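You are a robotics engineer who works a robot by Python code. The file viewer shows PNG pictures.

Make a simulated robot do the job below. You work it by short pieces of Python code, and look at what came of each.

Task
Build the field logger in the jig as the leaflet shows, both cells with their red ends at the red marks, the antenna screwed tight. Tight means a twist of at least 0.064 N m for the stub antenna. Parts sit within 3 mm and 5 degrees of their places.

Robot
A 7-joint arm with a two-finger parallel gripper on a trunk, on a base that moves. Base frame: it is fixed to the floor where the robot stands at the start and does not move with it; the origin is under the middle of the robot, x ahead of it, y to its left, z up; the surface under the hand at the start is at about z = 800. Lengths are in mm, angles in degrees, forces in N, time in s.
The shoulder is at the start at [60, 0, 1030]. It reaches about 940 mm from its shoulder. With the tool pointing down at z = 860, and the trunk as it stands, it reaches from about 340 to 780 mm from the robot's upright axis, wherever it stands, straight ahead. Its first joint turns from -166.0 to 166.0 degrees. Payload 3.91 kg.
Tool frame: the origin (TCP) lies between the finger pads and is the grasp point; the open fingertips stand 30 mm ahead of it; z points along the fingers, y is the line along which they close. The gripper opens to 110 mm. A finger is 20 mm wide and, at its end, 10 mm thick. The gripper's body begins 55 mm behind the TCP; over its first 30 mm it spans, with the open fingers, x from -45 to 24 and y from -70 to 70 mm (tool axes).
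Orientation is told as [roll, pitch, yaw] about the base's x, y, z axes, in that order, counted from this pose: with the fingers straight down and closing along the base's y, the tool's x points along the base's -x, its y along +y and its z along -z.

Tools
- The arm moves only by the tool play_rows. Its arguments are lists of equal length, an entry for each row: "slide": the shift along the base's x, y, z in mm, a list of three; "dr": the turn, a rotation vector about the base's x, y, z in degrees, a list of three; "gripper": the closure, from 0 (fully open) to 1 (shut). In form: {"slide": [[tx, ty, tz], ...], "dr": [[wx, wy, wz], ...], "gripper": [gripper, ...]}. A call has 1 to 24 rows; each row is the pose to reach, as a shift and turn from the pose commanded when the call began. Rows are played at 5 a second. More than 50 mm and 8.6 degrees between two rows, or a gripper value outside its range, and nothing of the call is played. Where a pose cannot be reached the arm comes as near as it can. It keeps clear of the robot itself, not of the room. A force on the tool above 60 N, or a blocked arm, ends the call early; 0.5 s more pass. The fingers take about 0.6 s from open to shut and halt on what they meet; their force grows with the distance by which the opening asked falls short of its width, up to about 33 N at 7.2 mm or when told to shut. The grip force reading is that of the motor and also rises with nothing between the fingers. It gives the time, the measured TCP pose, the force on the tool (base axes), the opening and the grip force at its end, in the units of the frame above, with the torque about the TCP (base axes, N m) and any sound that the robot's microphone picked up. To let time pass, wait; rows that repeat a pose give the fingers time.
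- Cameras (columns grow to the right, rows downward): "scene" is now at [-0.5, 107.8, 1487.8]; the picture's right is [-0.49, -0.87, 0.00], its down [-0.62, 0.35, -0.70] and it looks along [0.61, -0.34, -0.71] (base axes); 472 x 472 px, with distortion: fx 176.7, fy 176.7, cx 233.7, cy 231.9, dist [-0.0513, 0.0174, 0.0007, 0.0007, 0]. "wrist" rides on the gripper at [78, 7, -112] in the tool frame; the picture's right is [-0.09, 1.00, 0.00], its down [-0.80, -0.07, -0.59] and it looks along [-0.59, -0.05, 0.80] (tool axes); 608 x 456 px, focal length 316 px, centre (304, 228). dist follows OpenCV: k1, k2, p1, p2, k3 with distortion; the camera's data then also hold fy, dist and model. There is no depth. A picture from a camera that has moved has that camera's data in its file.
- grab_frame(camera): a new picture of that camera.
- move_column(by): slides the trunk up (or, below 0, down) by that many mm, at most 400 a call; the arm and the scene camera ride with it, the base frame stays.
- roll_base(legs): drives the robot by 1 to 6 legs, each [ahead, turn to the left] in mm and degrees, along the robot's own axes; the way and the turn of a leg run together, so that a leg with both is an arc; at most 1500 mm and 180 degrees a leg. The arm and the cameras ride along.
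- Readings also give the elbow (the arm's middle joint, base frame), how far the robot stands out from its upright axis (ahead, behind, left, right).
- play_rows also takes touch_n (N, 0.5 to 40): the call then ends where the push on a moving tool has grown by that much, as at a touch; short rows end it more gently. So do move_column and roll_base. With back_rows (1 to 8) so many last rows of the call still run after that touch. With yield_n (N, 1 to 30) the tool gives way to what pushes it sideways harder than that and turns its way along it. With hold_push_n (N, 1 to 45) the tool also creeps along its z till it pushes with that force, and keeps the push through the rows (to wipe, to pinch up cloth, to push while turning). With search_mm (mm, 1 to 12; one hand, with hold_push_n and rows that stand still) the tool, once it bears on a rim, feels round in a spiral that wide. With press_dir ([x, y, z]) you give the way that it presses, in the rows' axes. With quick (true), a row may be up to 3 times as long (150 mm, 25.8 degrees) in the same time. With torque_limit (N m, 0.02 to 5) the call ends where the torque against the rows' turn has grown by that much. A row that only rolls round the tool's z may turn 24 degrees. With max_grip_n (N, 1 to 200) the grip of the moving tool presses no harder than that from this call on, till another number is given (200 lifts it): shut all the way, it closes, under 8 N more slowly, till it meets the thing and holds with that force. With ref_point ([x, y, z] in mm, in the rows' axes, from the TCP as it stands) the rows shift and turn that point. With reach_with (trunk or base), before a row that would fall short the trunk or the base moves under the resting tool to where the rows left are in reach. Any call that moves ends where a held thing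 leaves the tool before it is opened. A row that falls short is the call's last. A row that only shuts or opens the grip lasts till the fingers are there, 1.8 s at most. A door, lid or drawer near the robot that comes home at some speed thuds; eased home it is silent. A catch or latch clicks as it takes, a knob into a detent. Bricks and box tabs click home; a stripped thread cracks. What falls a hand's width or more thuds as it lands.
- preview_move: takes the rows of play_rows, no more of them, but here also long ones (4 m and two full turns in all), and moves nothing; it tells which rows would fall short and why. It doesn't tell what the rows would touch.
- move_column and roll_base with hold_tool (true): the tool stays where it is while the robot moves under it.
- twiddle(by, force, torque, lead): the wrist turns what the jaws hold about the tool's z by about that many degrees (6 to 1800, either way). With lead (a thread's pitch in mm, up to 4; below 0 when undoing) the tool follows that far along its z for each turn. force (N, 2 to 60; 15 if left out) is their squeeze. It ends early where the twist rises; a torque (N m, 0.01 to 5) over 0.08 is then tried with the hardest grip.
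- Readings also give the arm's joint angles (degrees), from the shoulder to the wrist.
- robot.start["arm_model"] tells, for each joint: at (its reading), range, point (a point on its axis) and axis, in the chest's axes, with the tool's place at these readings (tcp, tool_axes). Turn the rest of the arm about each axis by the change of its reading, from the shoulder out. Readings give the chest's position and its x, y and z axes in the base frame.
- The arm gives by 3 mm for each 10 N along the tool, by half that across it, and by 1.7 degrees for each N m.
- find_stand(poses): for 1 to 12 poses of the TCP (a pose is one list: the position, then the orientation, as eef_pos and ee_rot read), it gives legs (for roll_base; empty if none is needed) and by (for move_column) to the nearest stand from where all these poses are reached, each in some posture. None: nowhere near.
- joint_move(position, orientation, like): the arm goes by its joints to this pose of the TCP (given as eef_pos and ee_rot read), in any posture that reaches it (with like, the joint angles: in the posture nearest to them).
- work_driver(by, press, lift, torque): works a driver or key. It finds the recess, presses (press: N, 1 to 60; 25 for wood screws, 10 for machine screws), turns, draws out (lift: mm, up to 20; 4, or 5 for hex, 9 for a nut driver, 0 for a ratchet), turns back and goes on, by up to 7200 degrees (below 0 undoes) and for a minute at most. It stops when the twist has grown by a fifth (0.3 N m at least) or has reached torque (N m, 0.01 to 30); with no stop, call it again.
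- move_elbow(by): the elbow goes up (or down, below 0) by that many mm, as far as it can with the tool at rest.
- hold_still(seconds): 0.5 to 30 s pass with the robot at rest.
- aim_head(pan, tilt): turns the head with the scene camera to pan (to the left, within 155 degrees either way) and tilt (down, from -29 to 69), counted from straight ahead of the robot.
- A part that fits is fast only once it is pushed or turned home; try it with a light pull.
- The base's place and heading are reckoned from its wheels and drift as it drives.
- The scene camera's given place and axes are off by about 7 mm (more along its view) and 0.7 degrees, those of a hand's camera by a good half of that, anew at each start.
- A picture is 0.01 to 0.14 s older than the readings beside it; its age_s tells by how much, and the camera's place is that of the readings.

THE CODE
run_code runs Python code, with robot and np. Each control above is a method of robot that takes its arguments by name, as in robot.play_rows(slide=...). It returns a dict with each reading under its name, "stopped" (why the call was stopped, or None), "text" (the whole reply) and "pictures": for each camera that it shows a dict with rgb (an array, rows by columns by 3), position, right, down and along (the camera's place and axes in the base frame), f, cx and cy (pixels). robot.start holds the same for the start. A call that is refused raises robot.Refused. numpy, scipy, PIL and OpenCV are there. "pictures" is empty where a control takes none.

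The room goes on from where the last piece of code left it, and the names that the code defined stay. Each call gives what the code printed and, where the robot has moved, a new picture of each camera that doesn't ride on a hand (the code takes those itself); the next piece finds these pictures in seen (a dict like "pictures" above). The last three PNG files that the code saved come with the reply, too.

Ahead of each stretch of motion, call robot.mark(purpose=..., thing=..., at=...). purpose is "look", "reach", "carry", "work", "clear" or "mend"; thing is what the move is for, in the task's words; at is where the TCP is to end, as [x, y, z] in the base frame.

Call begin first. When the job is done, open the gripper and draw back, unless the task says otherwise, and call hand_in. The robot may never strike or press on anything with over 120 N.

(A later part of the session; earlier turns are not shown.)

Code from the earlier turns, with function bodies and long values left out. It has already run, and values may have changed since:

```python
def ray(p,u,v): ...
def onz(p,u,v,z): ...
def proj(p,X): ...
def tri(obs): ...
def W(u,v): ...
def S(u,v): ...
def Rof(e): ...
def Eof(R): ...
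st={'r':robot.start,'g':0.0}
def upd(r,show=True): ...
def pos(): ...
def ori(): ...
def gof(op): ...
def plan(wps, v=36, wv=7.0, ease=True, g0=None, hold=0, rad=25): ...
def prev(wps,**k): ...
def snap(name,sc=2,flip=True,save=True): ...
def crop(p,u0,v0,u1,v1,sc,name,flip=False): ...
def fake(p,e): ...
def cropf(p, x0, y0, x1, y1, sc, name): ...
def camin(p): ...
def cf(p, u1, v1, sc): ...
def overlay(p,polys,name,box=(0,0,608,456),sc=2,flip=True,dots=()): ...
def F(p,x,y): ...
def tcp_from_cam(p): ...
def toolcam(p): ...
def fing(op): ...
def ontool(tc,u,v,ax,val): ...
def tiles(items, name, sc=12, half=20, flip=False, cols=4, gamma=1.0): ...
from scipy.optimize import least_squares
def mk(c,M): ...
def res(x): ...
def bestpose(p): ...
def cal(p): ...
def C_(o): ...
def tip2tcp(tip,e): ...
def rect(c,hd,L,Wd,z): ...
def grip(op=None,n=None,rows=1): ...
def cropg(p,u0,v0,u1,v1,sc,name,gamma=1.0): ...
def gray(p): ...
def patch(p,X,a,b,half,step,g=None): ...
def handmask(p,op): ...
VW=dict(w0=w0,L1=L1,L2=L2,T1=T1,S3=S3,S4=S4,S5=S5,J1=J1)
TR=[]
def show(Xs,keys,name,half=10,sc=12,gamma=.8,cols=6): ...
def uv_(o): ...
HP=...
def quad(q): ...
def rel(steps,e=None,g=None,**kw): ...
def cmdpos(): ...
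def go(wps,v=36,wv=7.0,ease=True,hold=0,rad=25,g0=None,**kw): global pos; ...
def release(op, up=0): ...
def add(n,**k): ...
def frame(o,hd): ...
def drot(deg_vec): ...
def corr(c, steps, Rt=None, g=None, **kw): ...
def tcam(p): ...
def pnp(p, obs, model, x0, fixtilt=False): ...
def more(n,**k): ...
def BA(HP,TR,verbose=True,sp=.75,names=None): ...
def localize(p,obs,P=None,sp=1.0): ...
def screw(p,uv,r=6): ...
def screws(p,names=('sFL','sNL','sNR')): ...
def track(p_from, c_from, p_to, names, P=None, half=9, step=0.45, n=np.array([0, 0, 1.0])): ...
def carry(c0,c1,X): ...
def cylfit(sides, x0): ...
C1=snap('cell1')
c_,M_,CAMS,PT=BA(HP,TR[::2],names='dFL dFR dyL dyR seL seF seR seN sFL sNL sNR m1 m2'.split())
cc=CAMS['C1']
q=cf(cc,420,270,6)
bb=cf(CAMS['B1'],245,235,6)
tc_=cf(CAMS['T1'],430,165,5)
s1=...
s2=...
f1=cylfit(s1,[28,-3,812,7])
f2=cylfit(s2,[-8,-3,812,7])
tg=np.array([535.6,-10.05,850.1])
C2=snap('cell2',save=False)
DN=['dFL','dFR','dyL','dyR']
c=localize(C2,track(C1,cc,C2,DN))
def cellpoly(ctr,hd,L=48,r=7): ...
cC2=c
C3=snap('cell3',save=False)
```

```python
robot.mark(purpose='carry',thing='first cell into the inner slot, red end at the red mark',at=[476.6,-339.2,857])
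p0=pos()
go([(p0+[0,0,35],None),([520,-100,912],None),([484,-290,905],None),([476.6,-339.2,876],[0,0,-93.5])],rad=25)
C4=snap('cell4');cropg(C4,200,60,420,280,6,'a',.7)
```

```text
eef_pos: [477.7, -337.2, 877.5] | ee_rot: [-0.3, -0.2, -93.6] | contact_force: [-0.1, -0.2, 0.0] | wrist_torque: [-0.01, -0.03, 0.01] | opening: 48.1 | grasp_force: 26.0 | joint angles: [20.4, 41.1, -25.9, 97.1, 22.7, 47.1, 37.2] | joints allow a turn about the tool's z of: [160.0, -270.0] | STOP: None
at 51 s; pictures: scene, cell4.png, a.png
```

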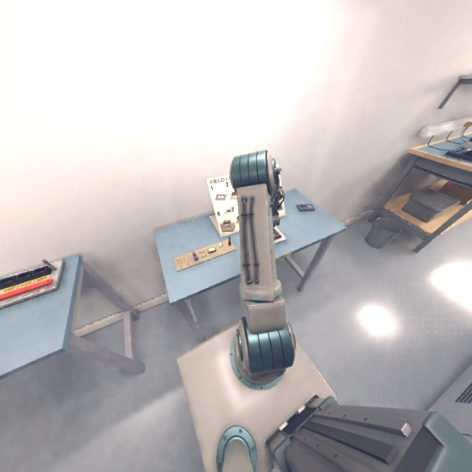

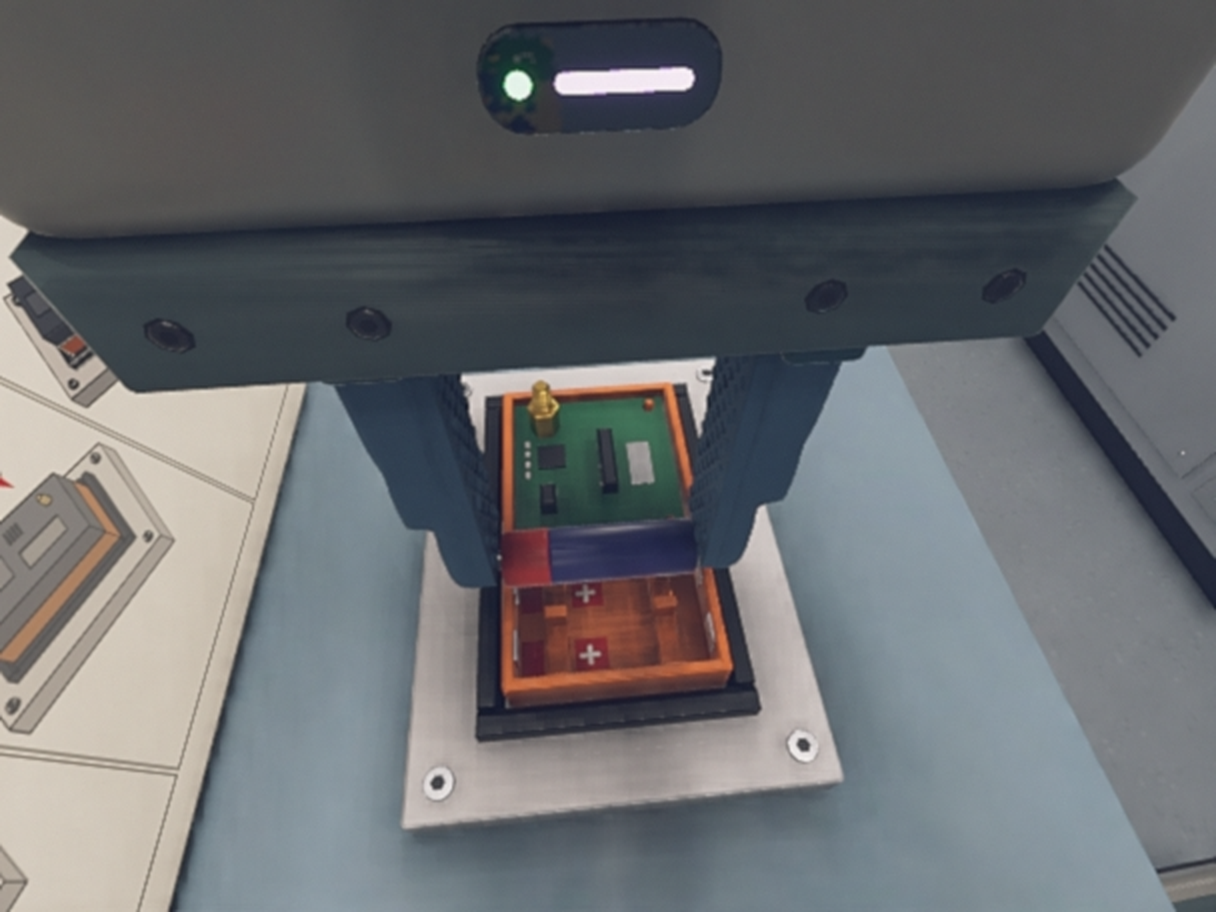

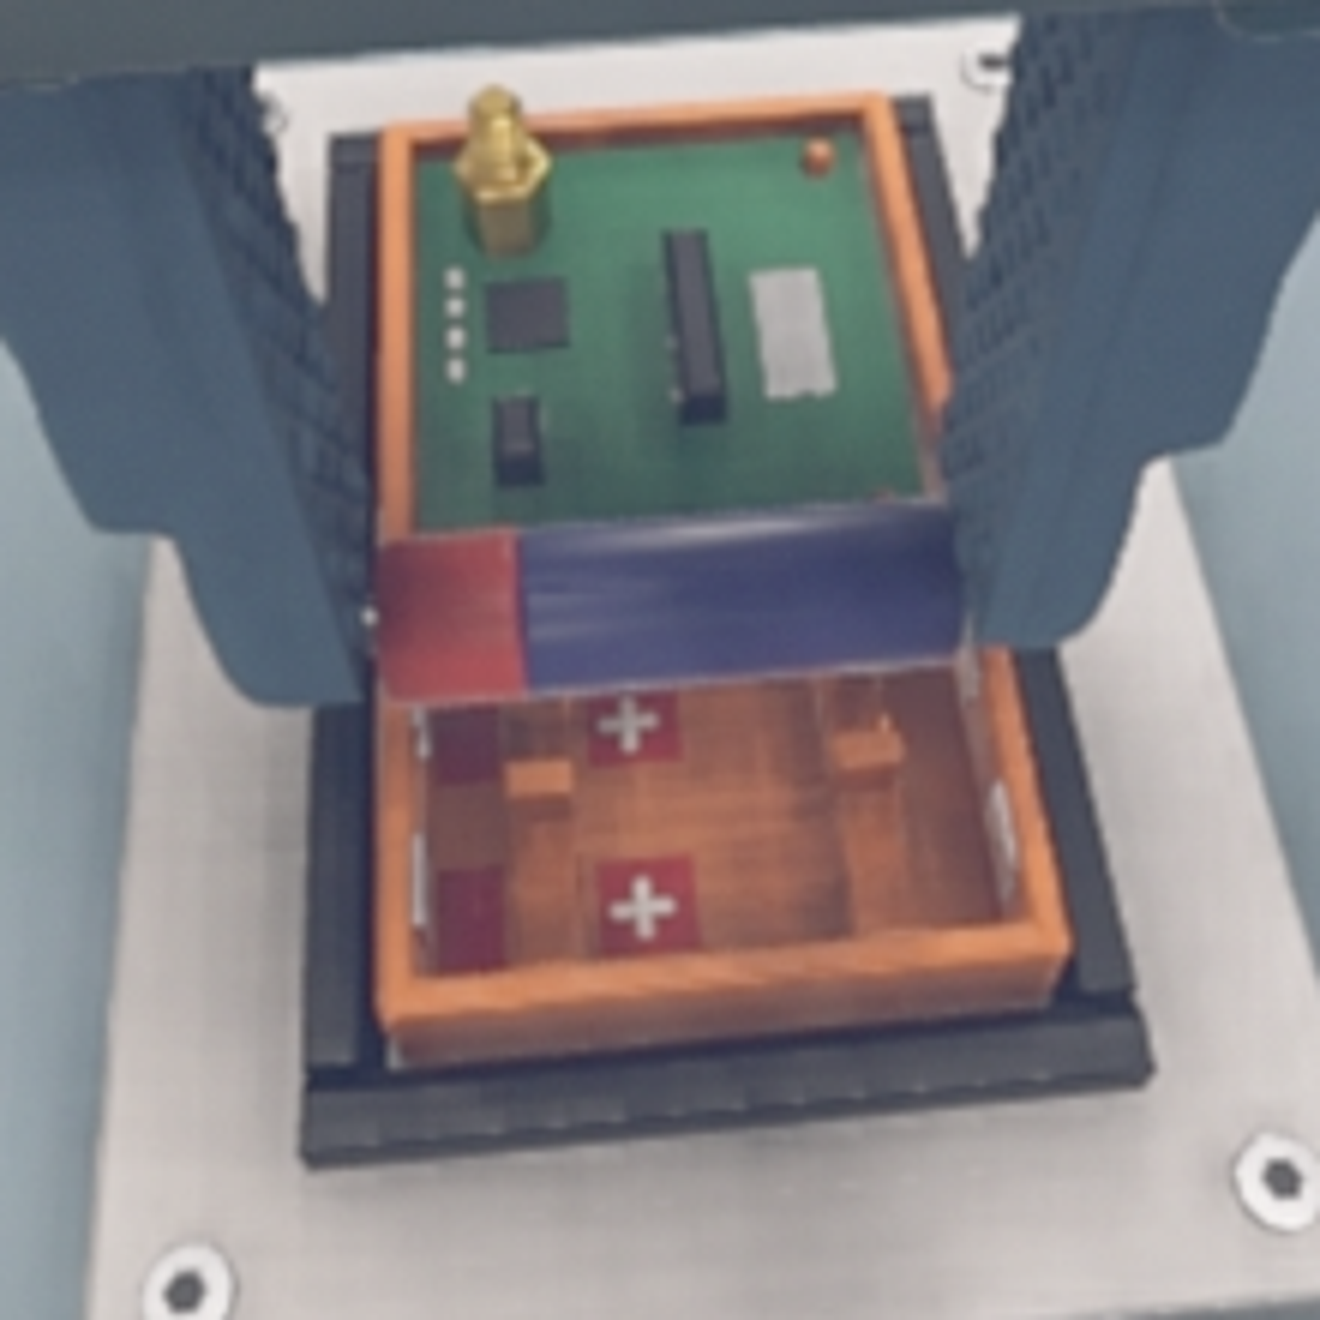

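```python
# shell frame from the fitted rim
hdS=-3.55
mid=(PT['rFL']+PT['rNL'])/2
toS,frS=frame([*(mid[:2]+49.6*np.array([np.sin(np.radians(hdS)),-np.cos(np.radians(hdS))])),0],hdS)
SM={k:toS(PT[k]) for k in 'rFL rNL rNR iFL iNL m1 m2 divF divN'.split()};print(SM,frS([0,0,0]))
q=cf(C4,420,280,6)
o=screws(C4,('sFL','sNL'));o.update(sNR=q(990,62),cFL=F(C4,402,828),cNL=F(C4,843,779))
c=localize(C4,o);cC4=c;q=cf(c,420,280,6)
obsS=dict(rFL=q(378,1022),rNL=q(1073,945),rNR=q(888,92),iFL=q(415,977),iNL=q(1028,920),m1=q(643,907),m2=q(629,720),divF=q(539,777),divN=q(867,749))
for k,v in obsS.items(): print(k,onz(*v,SM[k][2]),toS(onz(*v,SM[k][2])))
print('rFR',toS(onz(*q(385,128),823.3)))
cellT=cC2['R'].T@(np.array([535.6,-10.05,814.3])-cC2['tcp']);print(cellT)
X=c['tcp']+c['R']@cellT;print('cell',X,toS(X))
overlay(c,cellpoly(X,Eof(c['R'])[2]+90-.15),'a',box=(215,120,405,260),sc=7)
```

```text
{'rFL': array([ 28.92,  49.64, 824.11]), 'rNL': array([-28.92,  49.56, 823.51]), 'rNR': array([-29.06, -50.95, 822.12]), 'iFL': array([ 25.81,  46.42, 823.53]), 'iNL': array([-26.09,  46.42, 823.42]), 'm1': array([  6.48,  38.21, 812.59]), 'm2': array([  6.47,  20.05, 812.48]), 'divF': array([ 15.15,  29.06, 822.04]), 'divN': array([-14.95,  29.03, 822.01])} [ 475.29 -359.2     0.  ]
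loc [ 0.5   0.86 -0.35  0.04 -0.02  0.01] max px 0.49 tcp [ 479.38 -337.89  876.4 ] [ -0.26  -0.11 -93.6 ]
rFL [ 506.8  -311.87  824.11] [ 28.52  49.19 824.11]
rNL [ 448.37 -309.47  823.51] [-29.95  47.97 823.51]
rNR [ 442.37 -409.68  822.12] [-29.74 -52.42 822.12]
iFL [ 503.61 -315.26  823.53] [ 25.54  45.61 823.53]
iNL [ 451.57 -312.15  823.42] [-26.59  45.49 823.42]
m1 [ 483.58 -322.04  812.59] [  5.97  37.61 812.59]
m2 [ 482.4  -340.5   812.48] [  5.93  19.1  812.48]
divF [ 491.52 -331.9   822.04] [ 14.5   28.25 822.04]
divN [ 461.71 -330.06  822.01] [-15.36  28.24 822.01]
rFR [ 28.55 -50.78 823.3 ]
[ 0.25 -0.4  35.82]
cell [ 478.82 -337.68  840.58] [  2.19  21.7  840.58]
at 51 s; pictures: a.png
```

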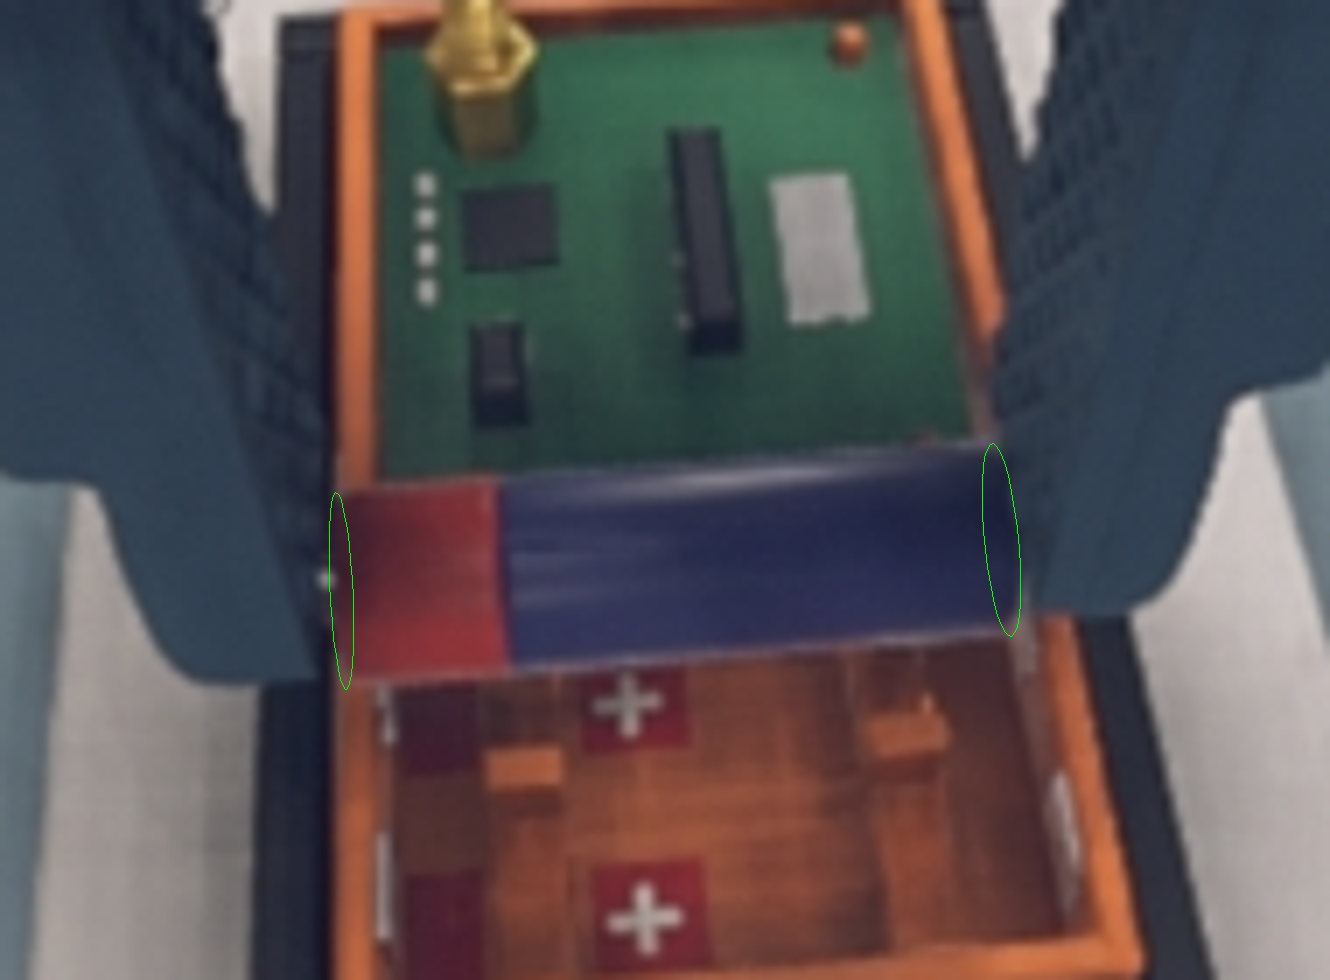

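```python
def setshell(obs):
    global toS,frS,SP
    A=np.array([SM[k][:2] for k in obs]);Bw=np.array([onz(*v,SM[k][2])[:2] for k,v in obs.items()])
    def f(x):
        a=np.radians(x[2]);R=np.array([[np.cos(a),-np.sin(a)],[np.sin(a),np.cos(a)]]);return np.r_[(A@R.T+x[:2]-Bw).ravel(),(x[2]+3.55)*.8]
    s=least_squares(f,[475,-359,-3.5],loss='soft_l1',f_scale=.3);toS,frS=frame([*s.x[:2],0],s.x[2]);print('shell',s.x)
    SP={k:frS(v) for k,v in SM.items()};return s.x
sh=setshell(obsS)
tgt=frS([-.6,20.05,832.5]);d=tgt-X;print(d)
rel([d],v=3.5,touch_n=4)
C5=snap('cell5',save=False)
PP=PT|SP
c=localize(C5,track(C4,cC4,C5,['sFL','sNL','cFL','cNL'],PP),PP);cC5=c
X=c['tcp']+c['R']@cellT;print('cell',X,toS(X))
cropg(C5,200,60,420,280,6,'a',.7)
```

```text
shell [ 474.76 -360.05   -3.44]
[-3.46 -2.33 -8.08]
eef_pos: [473.0, -340.6, 869.5] | ee_rot: [-0.2, -0.2, -93.6] | contact_force: [-0.2, -0.6, -0.8] | wrist_torque: [-0.02, 0.02, 0.01] | opening: 48.1 | grasp_force: 25.9 | joint angles: [21.1, 41.6, -25.6, 97.6, 23.0, 46.1, 36.4] | joints allow a turn about the tool's z of: [160.0, -270.0] | STOP: None
loc [ 0.82  1.58  0.88  0.02 -0.    0.04] max px 0.2 tcp [ 475.22 -340.31  869.74] [ -0.17  -0.18 -93.62]
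cell [ 474.72 -340.14  833.92] [ -1.24  19.87 833.92]
at 53 s; pictures: scene, a.png
```

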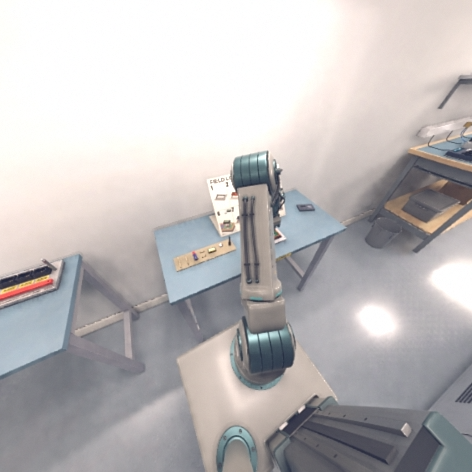

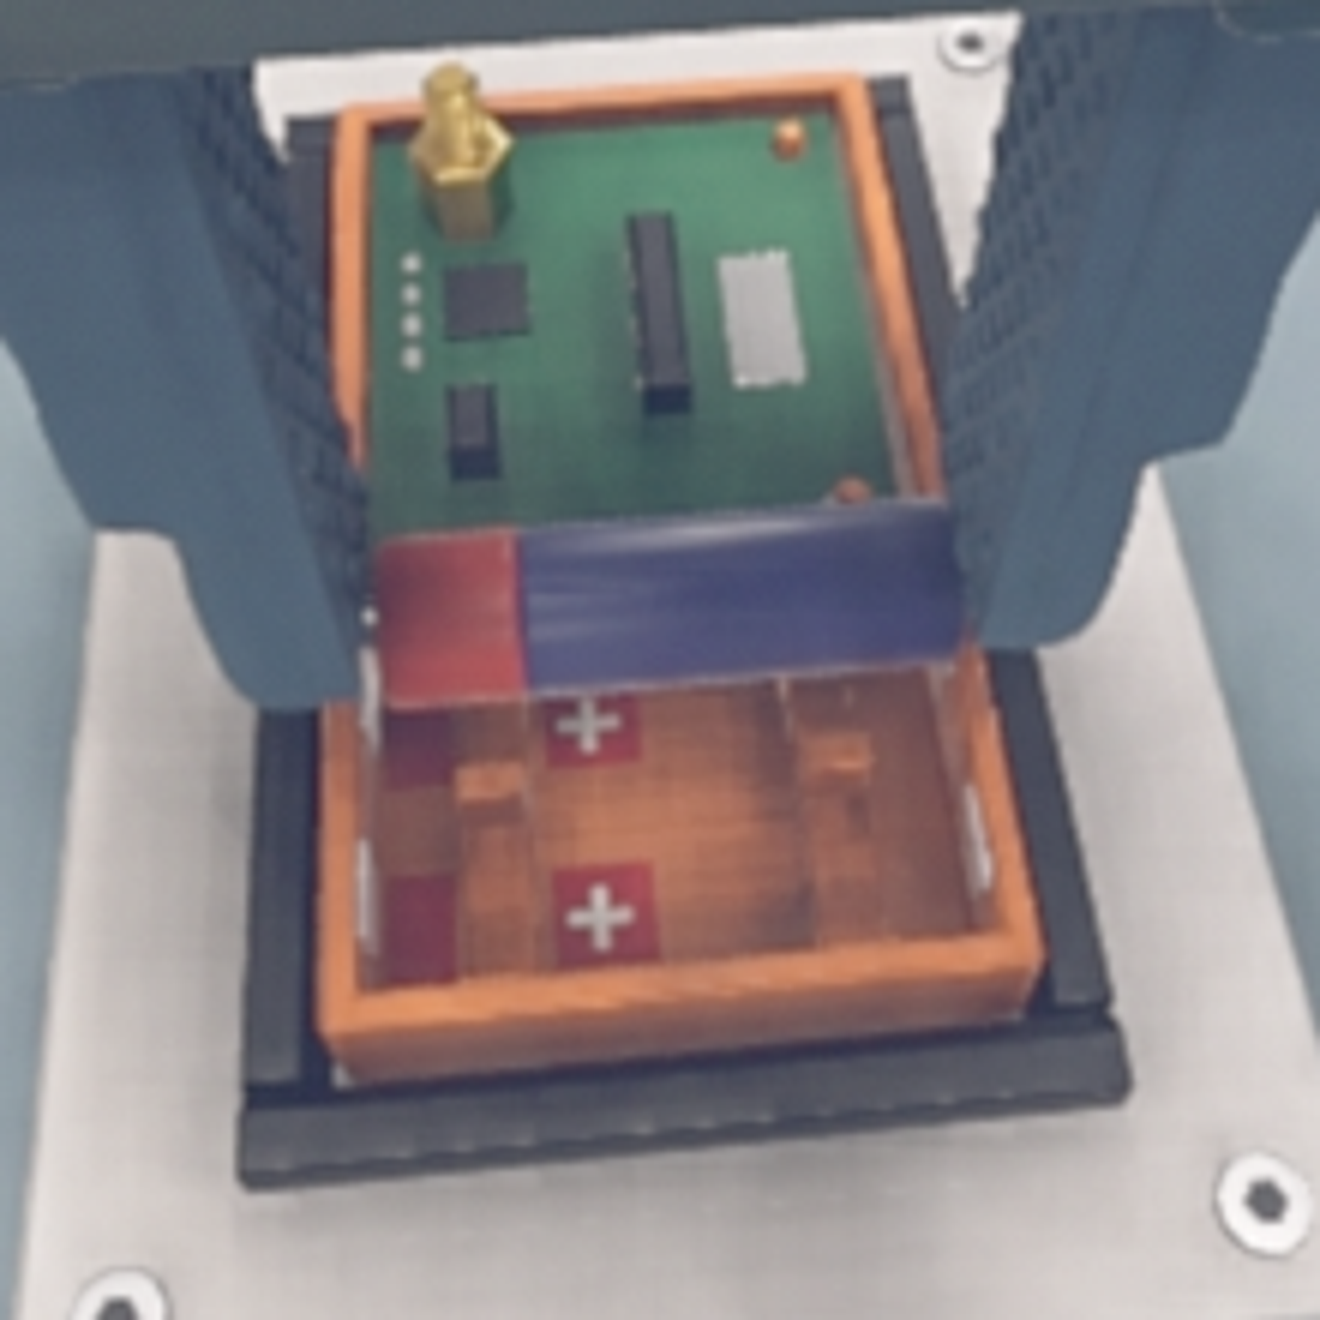

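```python
rel([[.7,.1,-2.5],[.7,.1,-17]],v=2.5,rad=.5,ease=False,touch_n=6)
C6=snap('cell6',save=False)
c=localize(C6,track(C5,cC5,C6,['sFL','sNL','cFL','cNL'],PP),PP);cC6=c
X=c['tcp']+c['R']@cellT;print('cell',X,toS(X))
cropg(C6,200,60,420,280,6,'a',.7)
```

```text
eef_pos: [475.5, -340.1, 861.5] | ee_rot: [-0.2, -0.2, -93.6] | contact_force: [-0.6, -0.8, 0.5] | wrist_torque: [0.0, -0.02, -0.04] | opening: 48.1 | grasp_force: 25.9 | joint angles: [21.2, 42.3, -25.2, 97.7, 23.3, 45.4, 36.3] | joints allow a turn about the tool's z of: [160.0, -270.0] | stopped in row 6: the force on the tool changed by as much as was asked; the commanded pose now lies on the row's line, as far along as the tool got | STOP: stopped in row 6: the force on the tool changed by as much as was asked; the commanded pose now lies on the row's line, as far along as the tool got
loc [ 0.16  1.4   0.67  0.02 -0.01  0.02] max px 0.25 tcp [ 476.18 -339.76  862.48] [ -0.28  -0.17 -93.61]
cell [ 475.61 -339.58  826.66] [ -0.38  20.49 826.66]
at 54 s; pictures: scene, a.png
```

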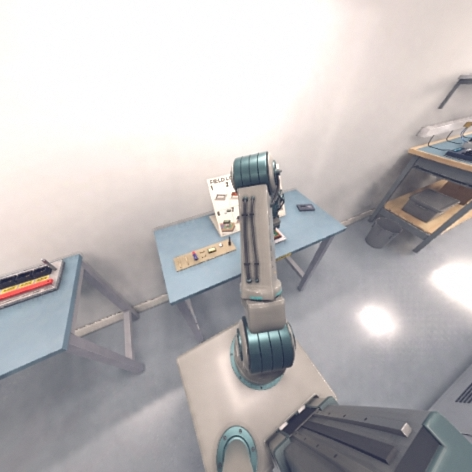

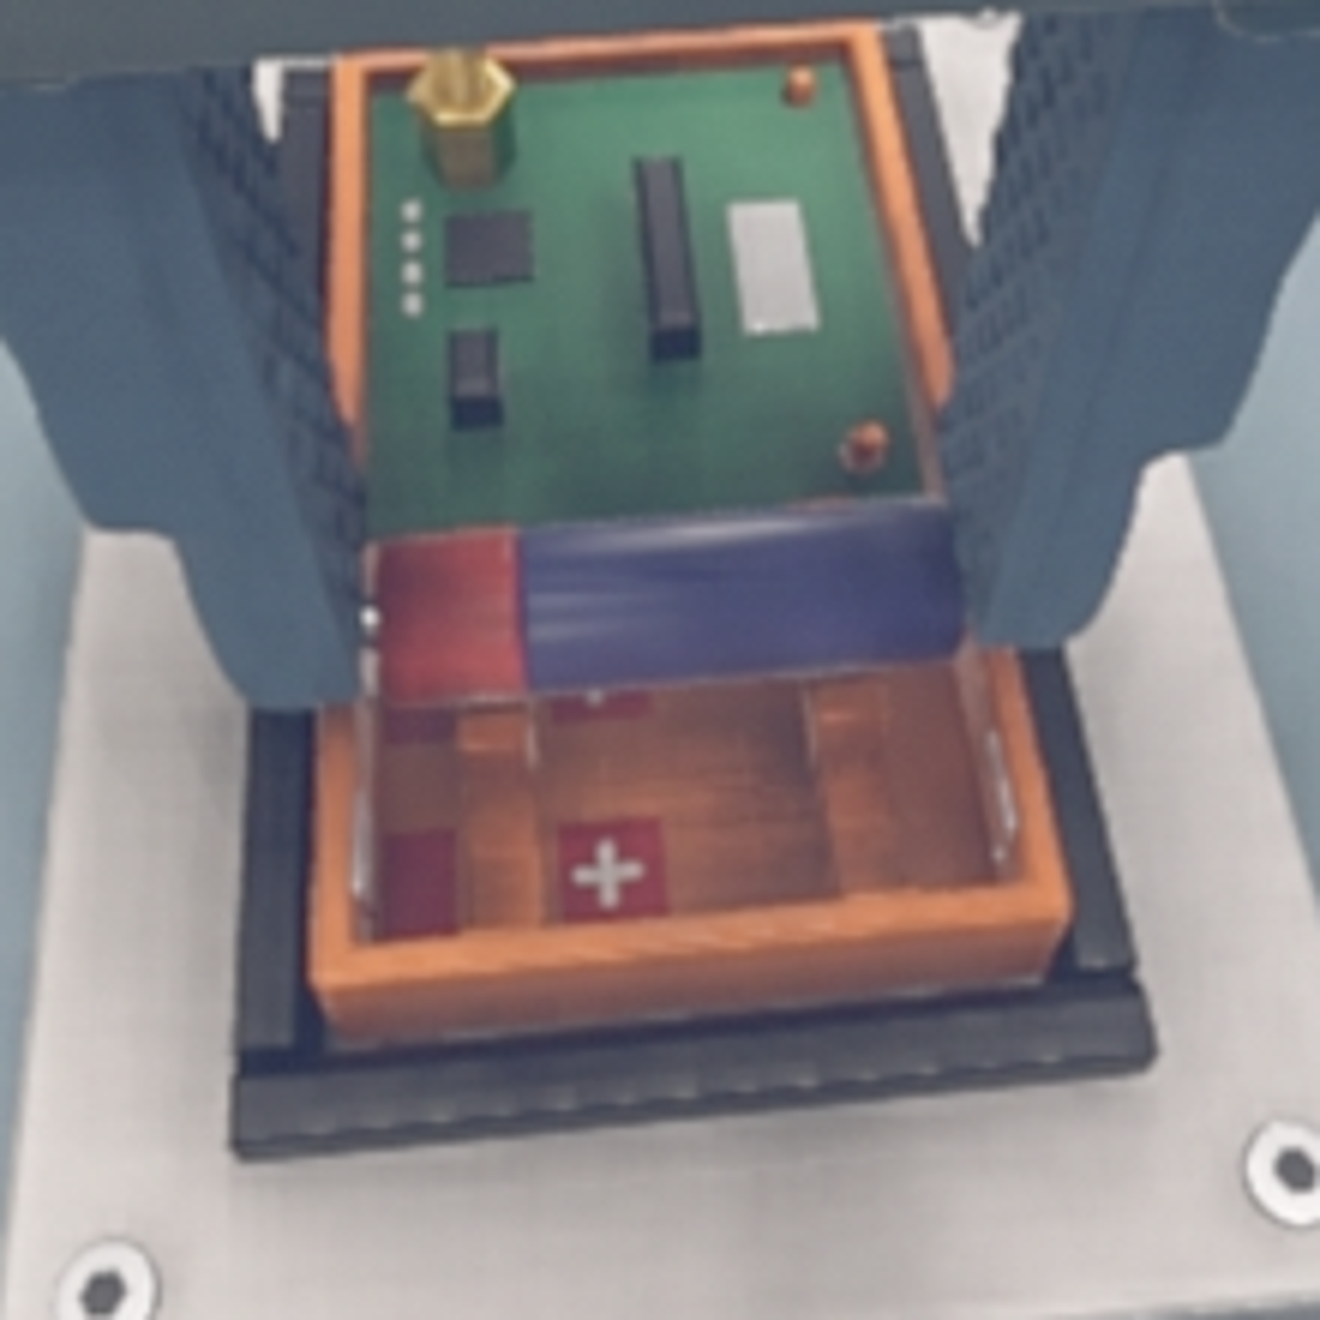

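```python
q=cf(cC4,420,280,6)
print('contacts',[toS(onz(*q(*xy),822)) for xy in[(413,880),(427,880),(990,830),(1008,830)]])
robot.mark(purpose='work',thing='press the first cell home',at=[476,-339.8,857])
rel([[0,0,-4.5]],v=1.5,ease=False,hold=2)
C7=snap('cell7',save=False)
c=localize(C7,track(C6,cC6,C7,['sFL','sNL','cFL','cNL'],PP),PP);cC7=c
X=c['tcp']+c['R']@cellT;print('cell',X,toS(X))
cropg(C7,200,60,420,280,6,'a',.7)
```

```text
contacts [array([ 26.39,  37.55, 822.  ]), array([ 25.18,  37.66, 822.  ]), array([-24.57,  37.73, 822.  ]), array([-26.16,  37.87, 822.  ])]
eef_pos: [474.0, -340.0, 860.5] | ee_rot: [-0.2, -0.2, -93.6] | contact_force: [-0.8, 0.8, 4.1] | mean force: [-0.65, 0.16, 4.43] | wrist_torque: [0.02, -0.02, 0.04] | opening: 48.1 | grasp_force: 26.3 | joint angles: [21.3, 42.5, -25.1, 97.7, 23.4, 45.2, 36.2] | joints allow a turn about the tool's z of: [160.0, -270.0] | STOP: None
loc [ 0.86  1.09  0.11  0.01 -0.    0.03] max px 0.17 tcp [ 475.99 -339.56  860.83] [ -0.22  -0.22 -93.65]
cell [ 475.46 -339.42  825.  ] [ -0.55  20.64 825.  ]
at 55 s; pictures: scene, a.png
```

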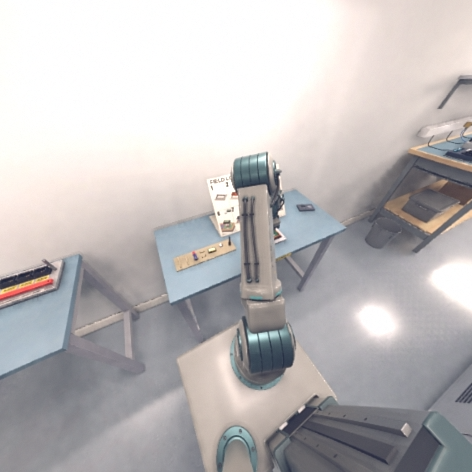

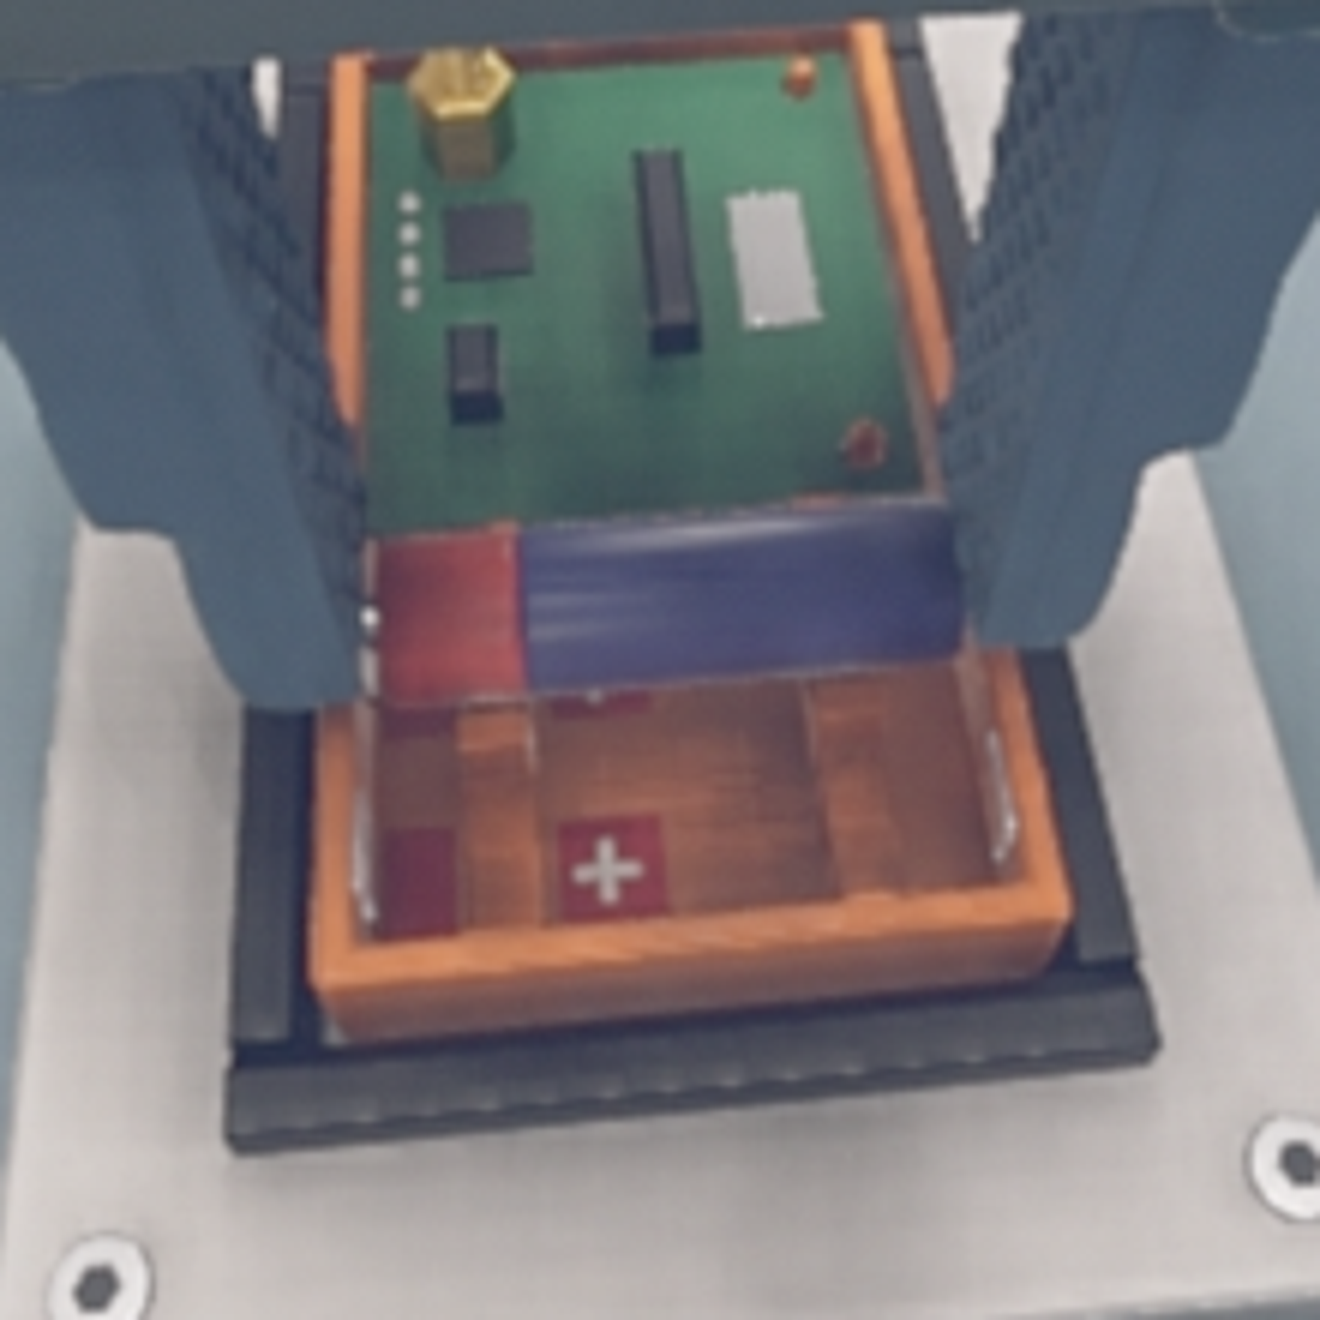

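```python
st['off']=np.zeros(3)
rel([[0,0,-9]],v=1.5,ease=False,hold=1,touch_n=18)
C8=snap('cell8',save=False)
c=localize(C8,track(C7,cC7,C8,['sFL','sNL','cFL','cNL'],PP),PP);cC8=c
X=c['tcp']+c['R']@cellT;print('cell',X,toS(X))
cropg(C8,200,60,420,280,6,'a',.7)
```

```text
eef_pos: [475.9, -339.8, 857.0] | ee_rot: [0.0, -0.1, -93.6] | contact_force: [-1.2, 4.1, 20.7] | wrist_torque: [0.12, 0.07, -0.01] | opening: 48.1 | grasp_force: 26.2 | joint angles: [21.7, 42.9, -24.8, 97.6, 23.8, 44.7, 35.9] | joints allow a turn about the tool's z of: [160.0, -270.0] | heard: snap | STOP: None
loc [-0.09  0.81 -0.04  0.01 -0.   -0.03] max px 0.13 tcp [ 475.73 -339.77  857.63] [  0.06  -0.15 -93.67]
cell [ 475.37 -339.6   821.8 ] [ -0.62  20.45 821.8 ]
at 57 s; pictures: scene, a.png
```

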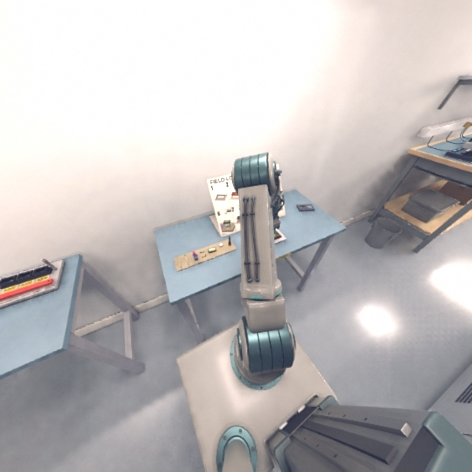

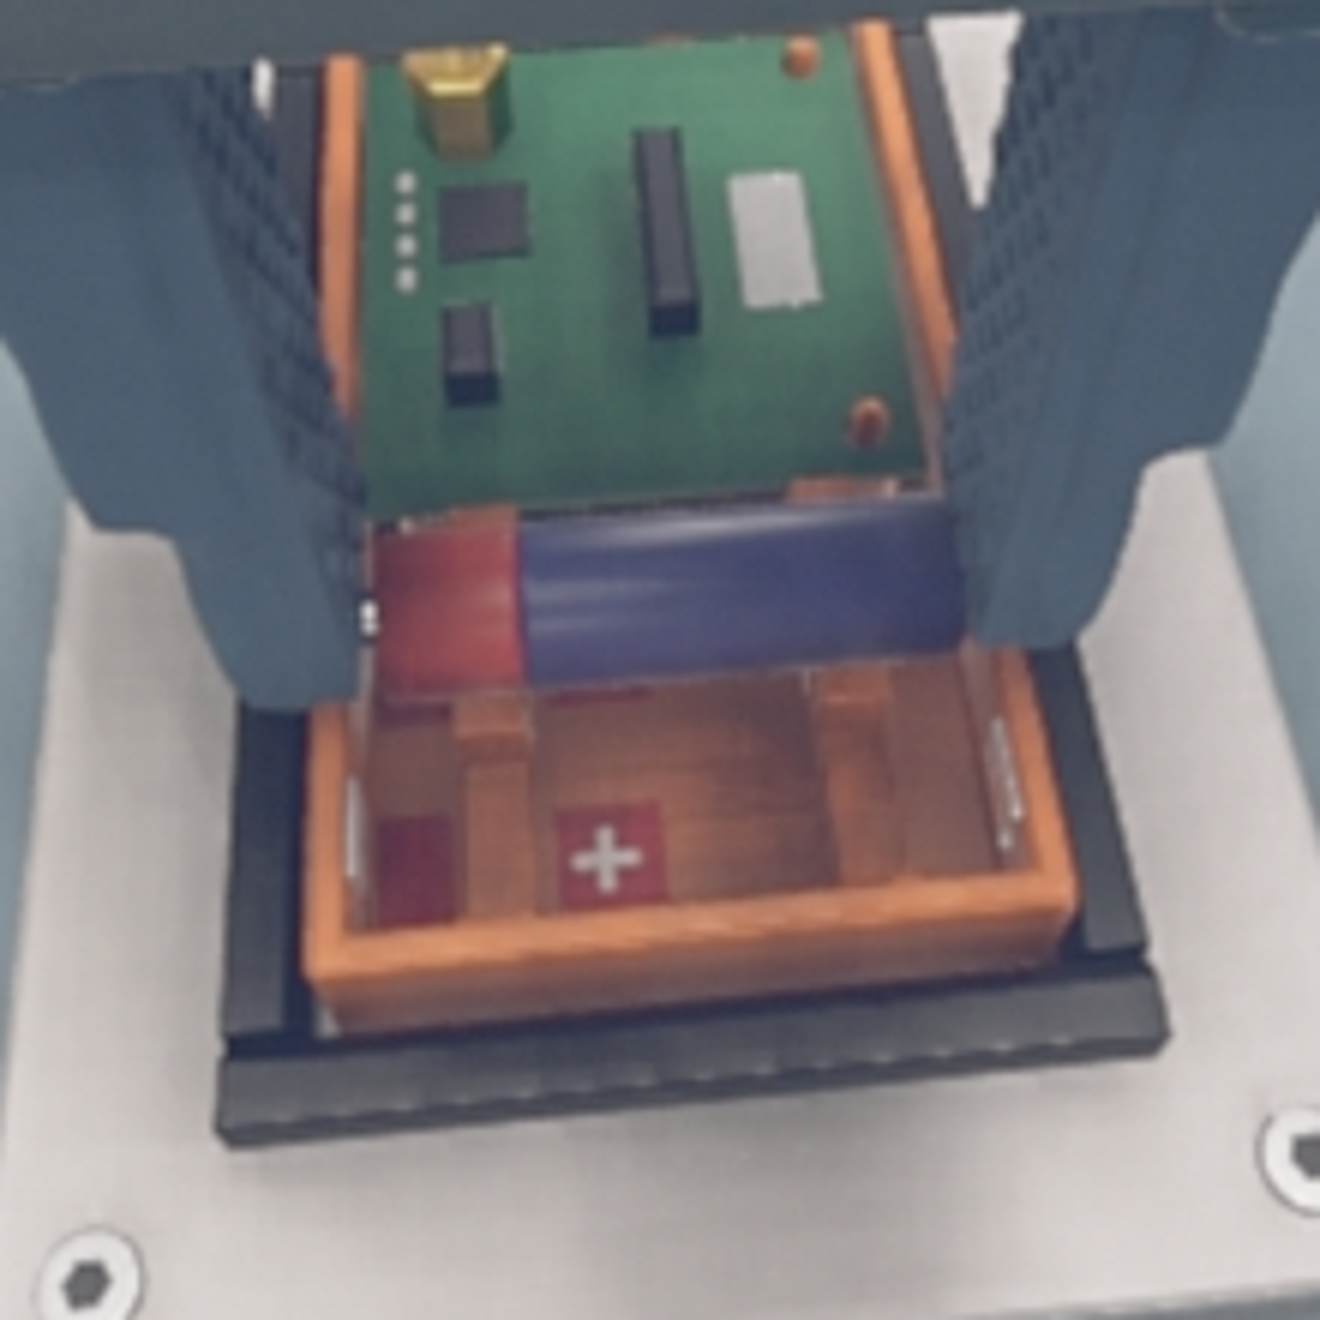

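```python
def release(op,up=0):
    # ease off the push, then open
    g=st['g']
    if up>2: sl=[[0,0,up*.6],[0,0,up],[0,0,up],[0,0,up]];gg=[g,g,gof(op),gof(op)]
    else: sl=[[0,0,up]]*2;gg=[gof(op)]*2
    r=robot.play_rows(slide=sl,dr=[[0,0,0]]*len(sl),gripper=gg);st['g']=gof(op);return upd(r)
robot.mark(purpose='clear',thing='first cell',at=[476,-340,895])
release(58,6.5)
robot.mark(purpose='reach',thing='second cell',at=[538,28,850])
p0=pos()
go([(p0+[0,0,35],None,gof(58)),([490,-270,908],None,gof(60)),([530,-50,908],None,gof(62)),([538,28,868],[0,0,-93.3],gof(62))],rad=25)
D1=snap('cellb1')
c=localize(D1,track(C1,cc,D1,DN));cD1=c
overlay(c,cellpoly([537.7,27.9,814.4],-3.33),'a',box=(215,100,405,260),sc=7)
```

```text
eef_pos: [473.4, -339.4, 854.4] | ee_rot: [0.1, -0.1, -93.6] | contact_force: [1.8, -0.2, 0.7] | mean force: [2.7, -0.3, 0.16] | wrist_torque: [-0.02, -0.05, 0.02] | opening: 58.6 | grasp_force: 1.0 | joint angles: [21.7, 42.7, -24.7, 98.2, 23.9, 44.2, 35.7] | joints allow a turn about the tool's z of: [160.0, -270.0] | STOP: None
eef_pos: [538.0, 28.4, 869.7] | ee_rot: [-0.1, 0.0, -93.1] | contact_force: [-0.6, 0.7, 0.3] | wrist_torque: [0.01, 0.01, 0.0] | opening: 61.2 | grasp_force: 0.1 | joint angles: [-21.8, 34.9, -23.7, 110.0, 21.4, 39.5, 78.3] | joints allow a turn about the tool's z of: [130.0, -320.0] | STOP: None
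lost dFR 0.30196038
lost dyR 0.2862158
loc [ 0.64  0.34 -0.2   0.01 -0.    0.01] max px 0.19 tcp [539.88  27.63 869.17] [ -0.11   0.08 -93.11]
at 61 s; pictures: scene, cellb1.png, a.png
```

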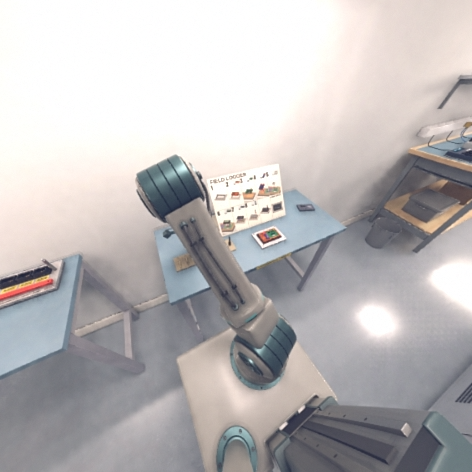

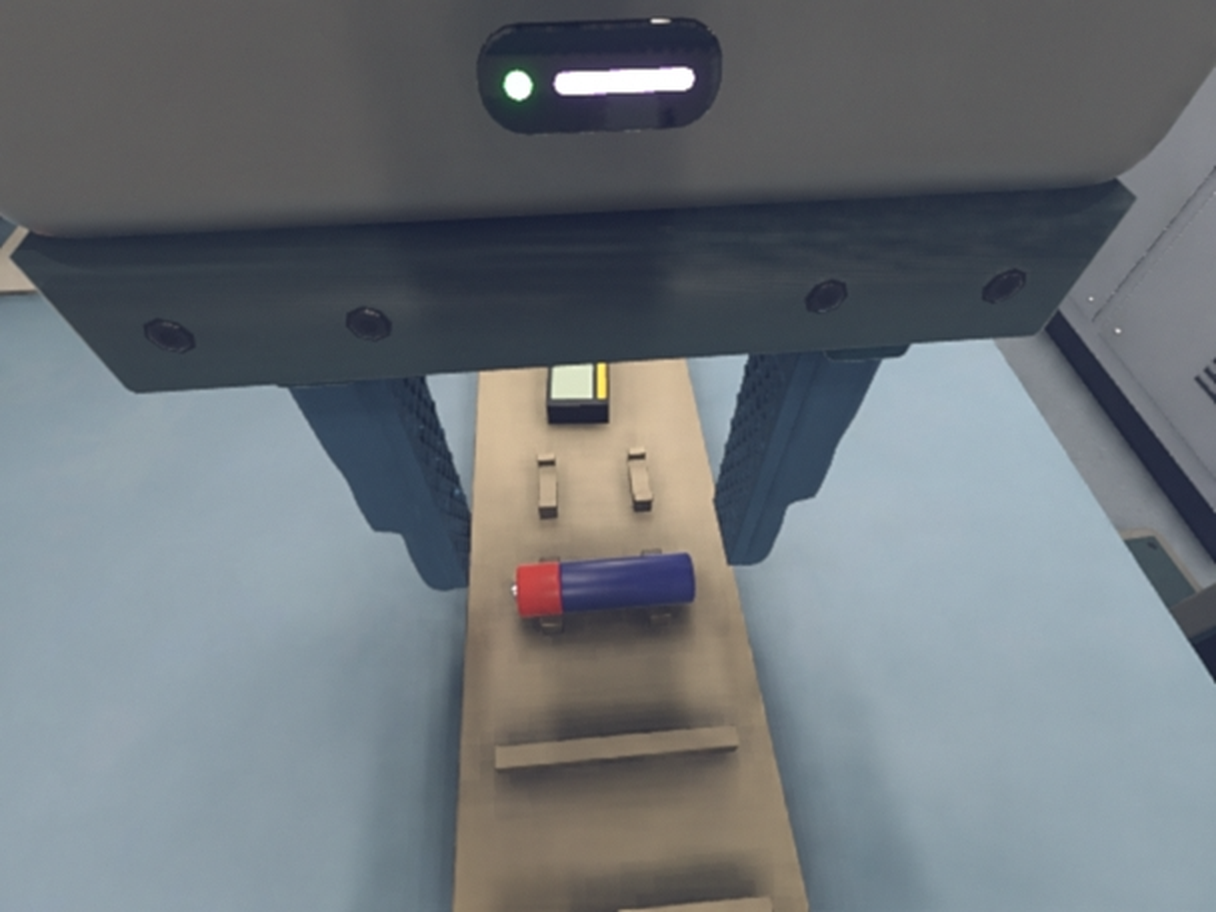

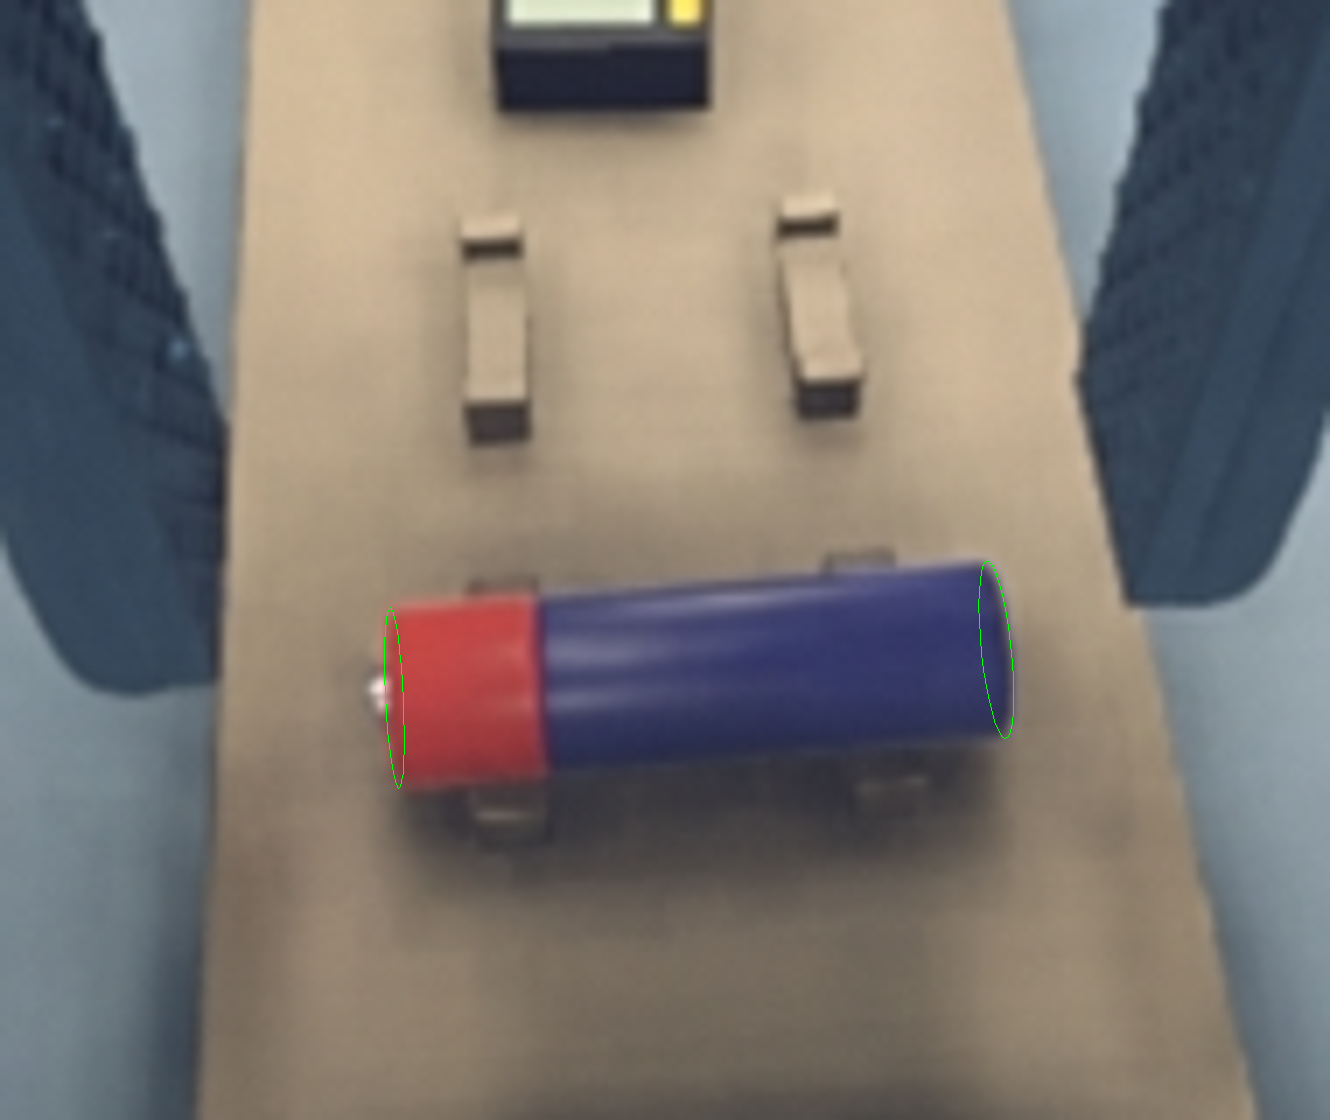

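```python
tg=np.array([538.1,27.9,850.1])
corr(c,[tg+[0,0,8],tg],[0,0,-93.3],gof(57),v=7,rad=3,touch_n=4)
D2=snap('cellb2',save=False)
PD=dict(k1=onz(*cf(cD1,405,260,7)(498,400),811),k2=onz(*cf(cD1,405,260,7)(830,376),811),k3=onz(*cf(cD1,405,260,7)(492,236),811),k4=onz(*cf(cD1,405,260,7)(808,212),811))
c=localize(D2,track(D1,cD1,D2,list(PD),PD),PD);cD2=c
if abs(c['tcp']-tg).max()<1.2 and st['r']['stopped'] is None:
    grip(n=28)
    D3=snap('cellb3',save=False)
    overlay(c|{'rgb':D3['rgb']},cellpoly([537.7,27.9,814.4],-3.33),'a',box=(215,120,405,260),sc=7)
else: overlay(c,cellpoly([537.7,27.9,814.4],-3.33),'a',box=(215,120,405,260),sc=7)
```

```text
eef_pos: [536.9, 26.9, 849.3] | ee_rot: [-0.1, 0.1, -93.1] | contact_force: [0.2, 0.4, -0.4] | wrist_torque: [0.03, -0.02, -0.05] | opening: 57.4 | grasp_force: 0.1 | joint angles: [-20.8, 36.9, -22.4, 110.4, 22.7, 37.1, 77.2] | joints allow a turn about the tool's z of: [130.0, -320.0] | STOP: None
loc [ 1.26  0.83 -0.14 -0.   -0.01  0.01] max px 0.23 tcp [539.33  27.25 849.14] [ -0.11   0.16 -93.15]
at 63 s; pictures: scene, a.png
```

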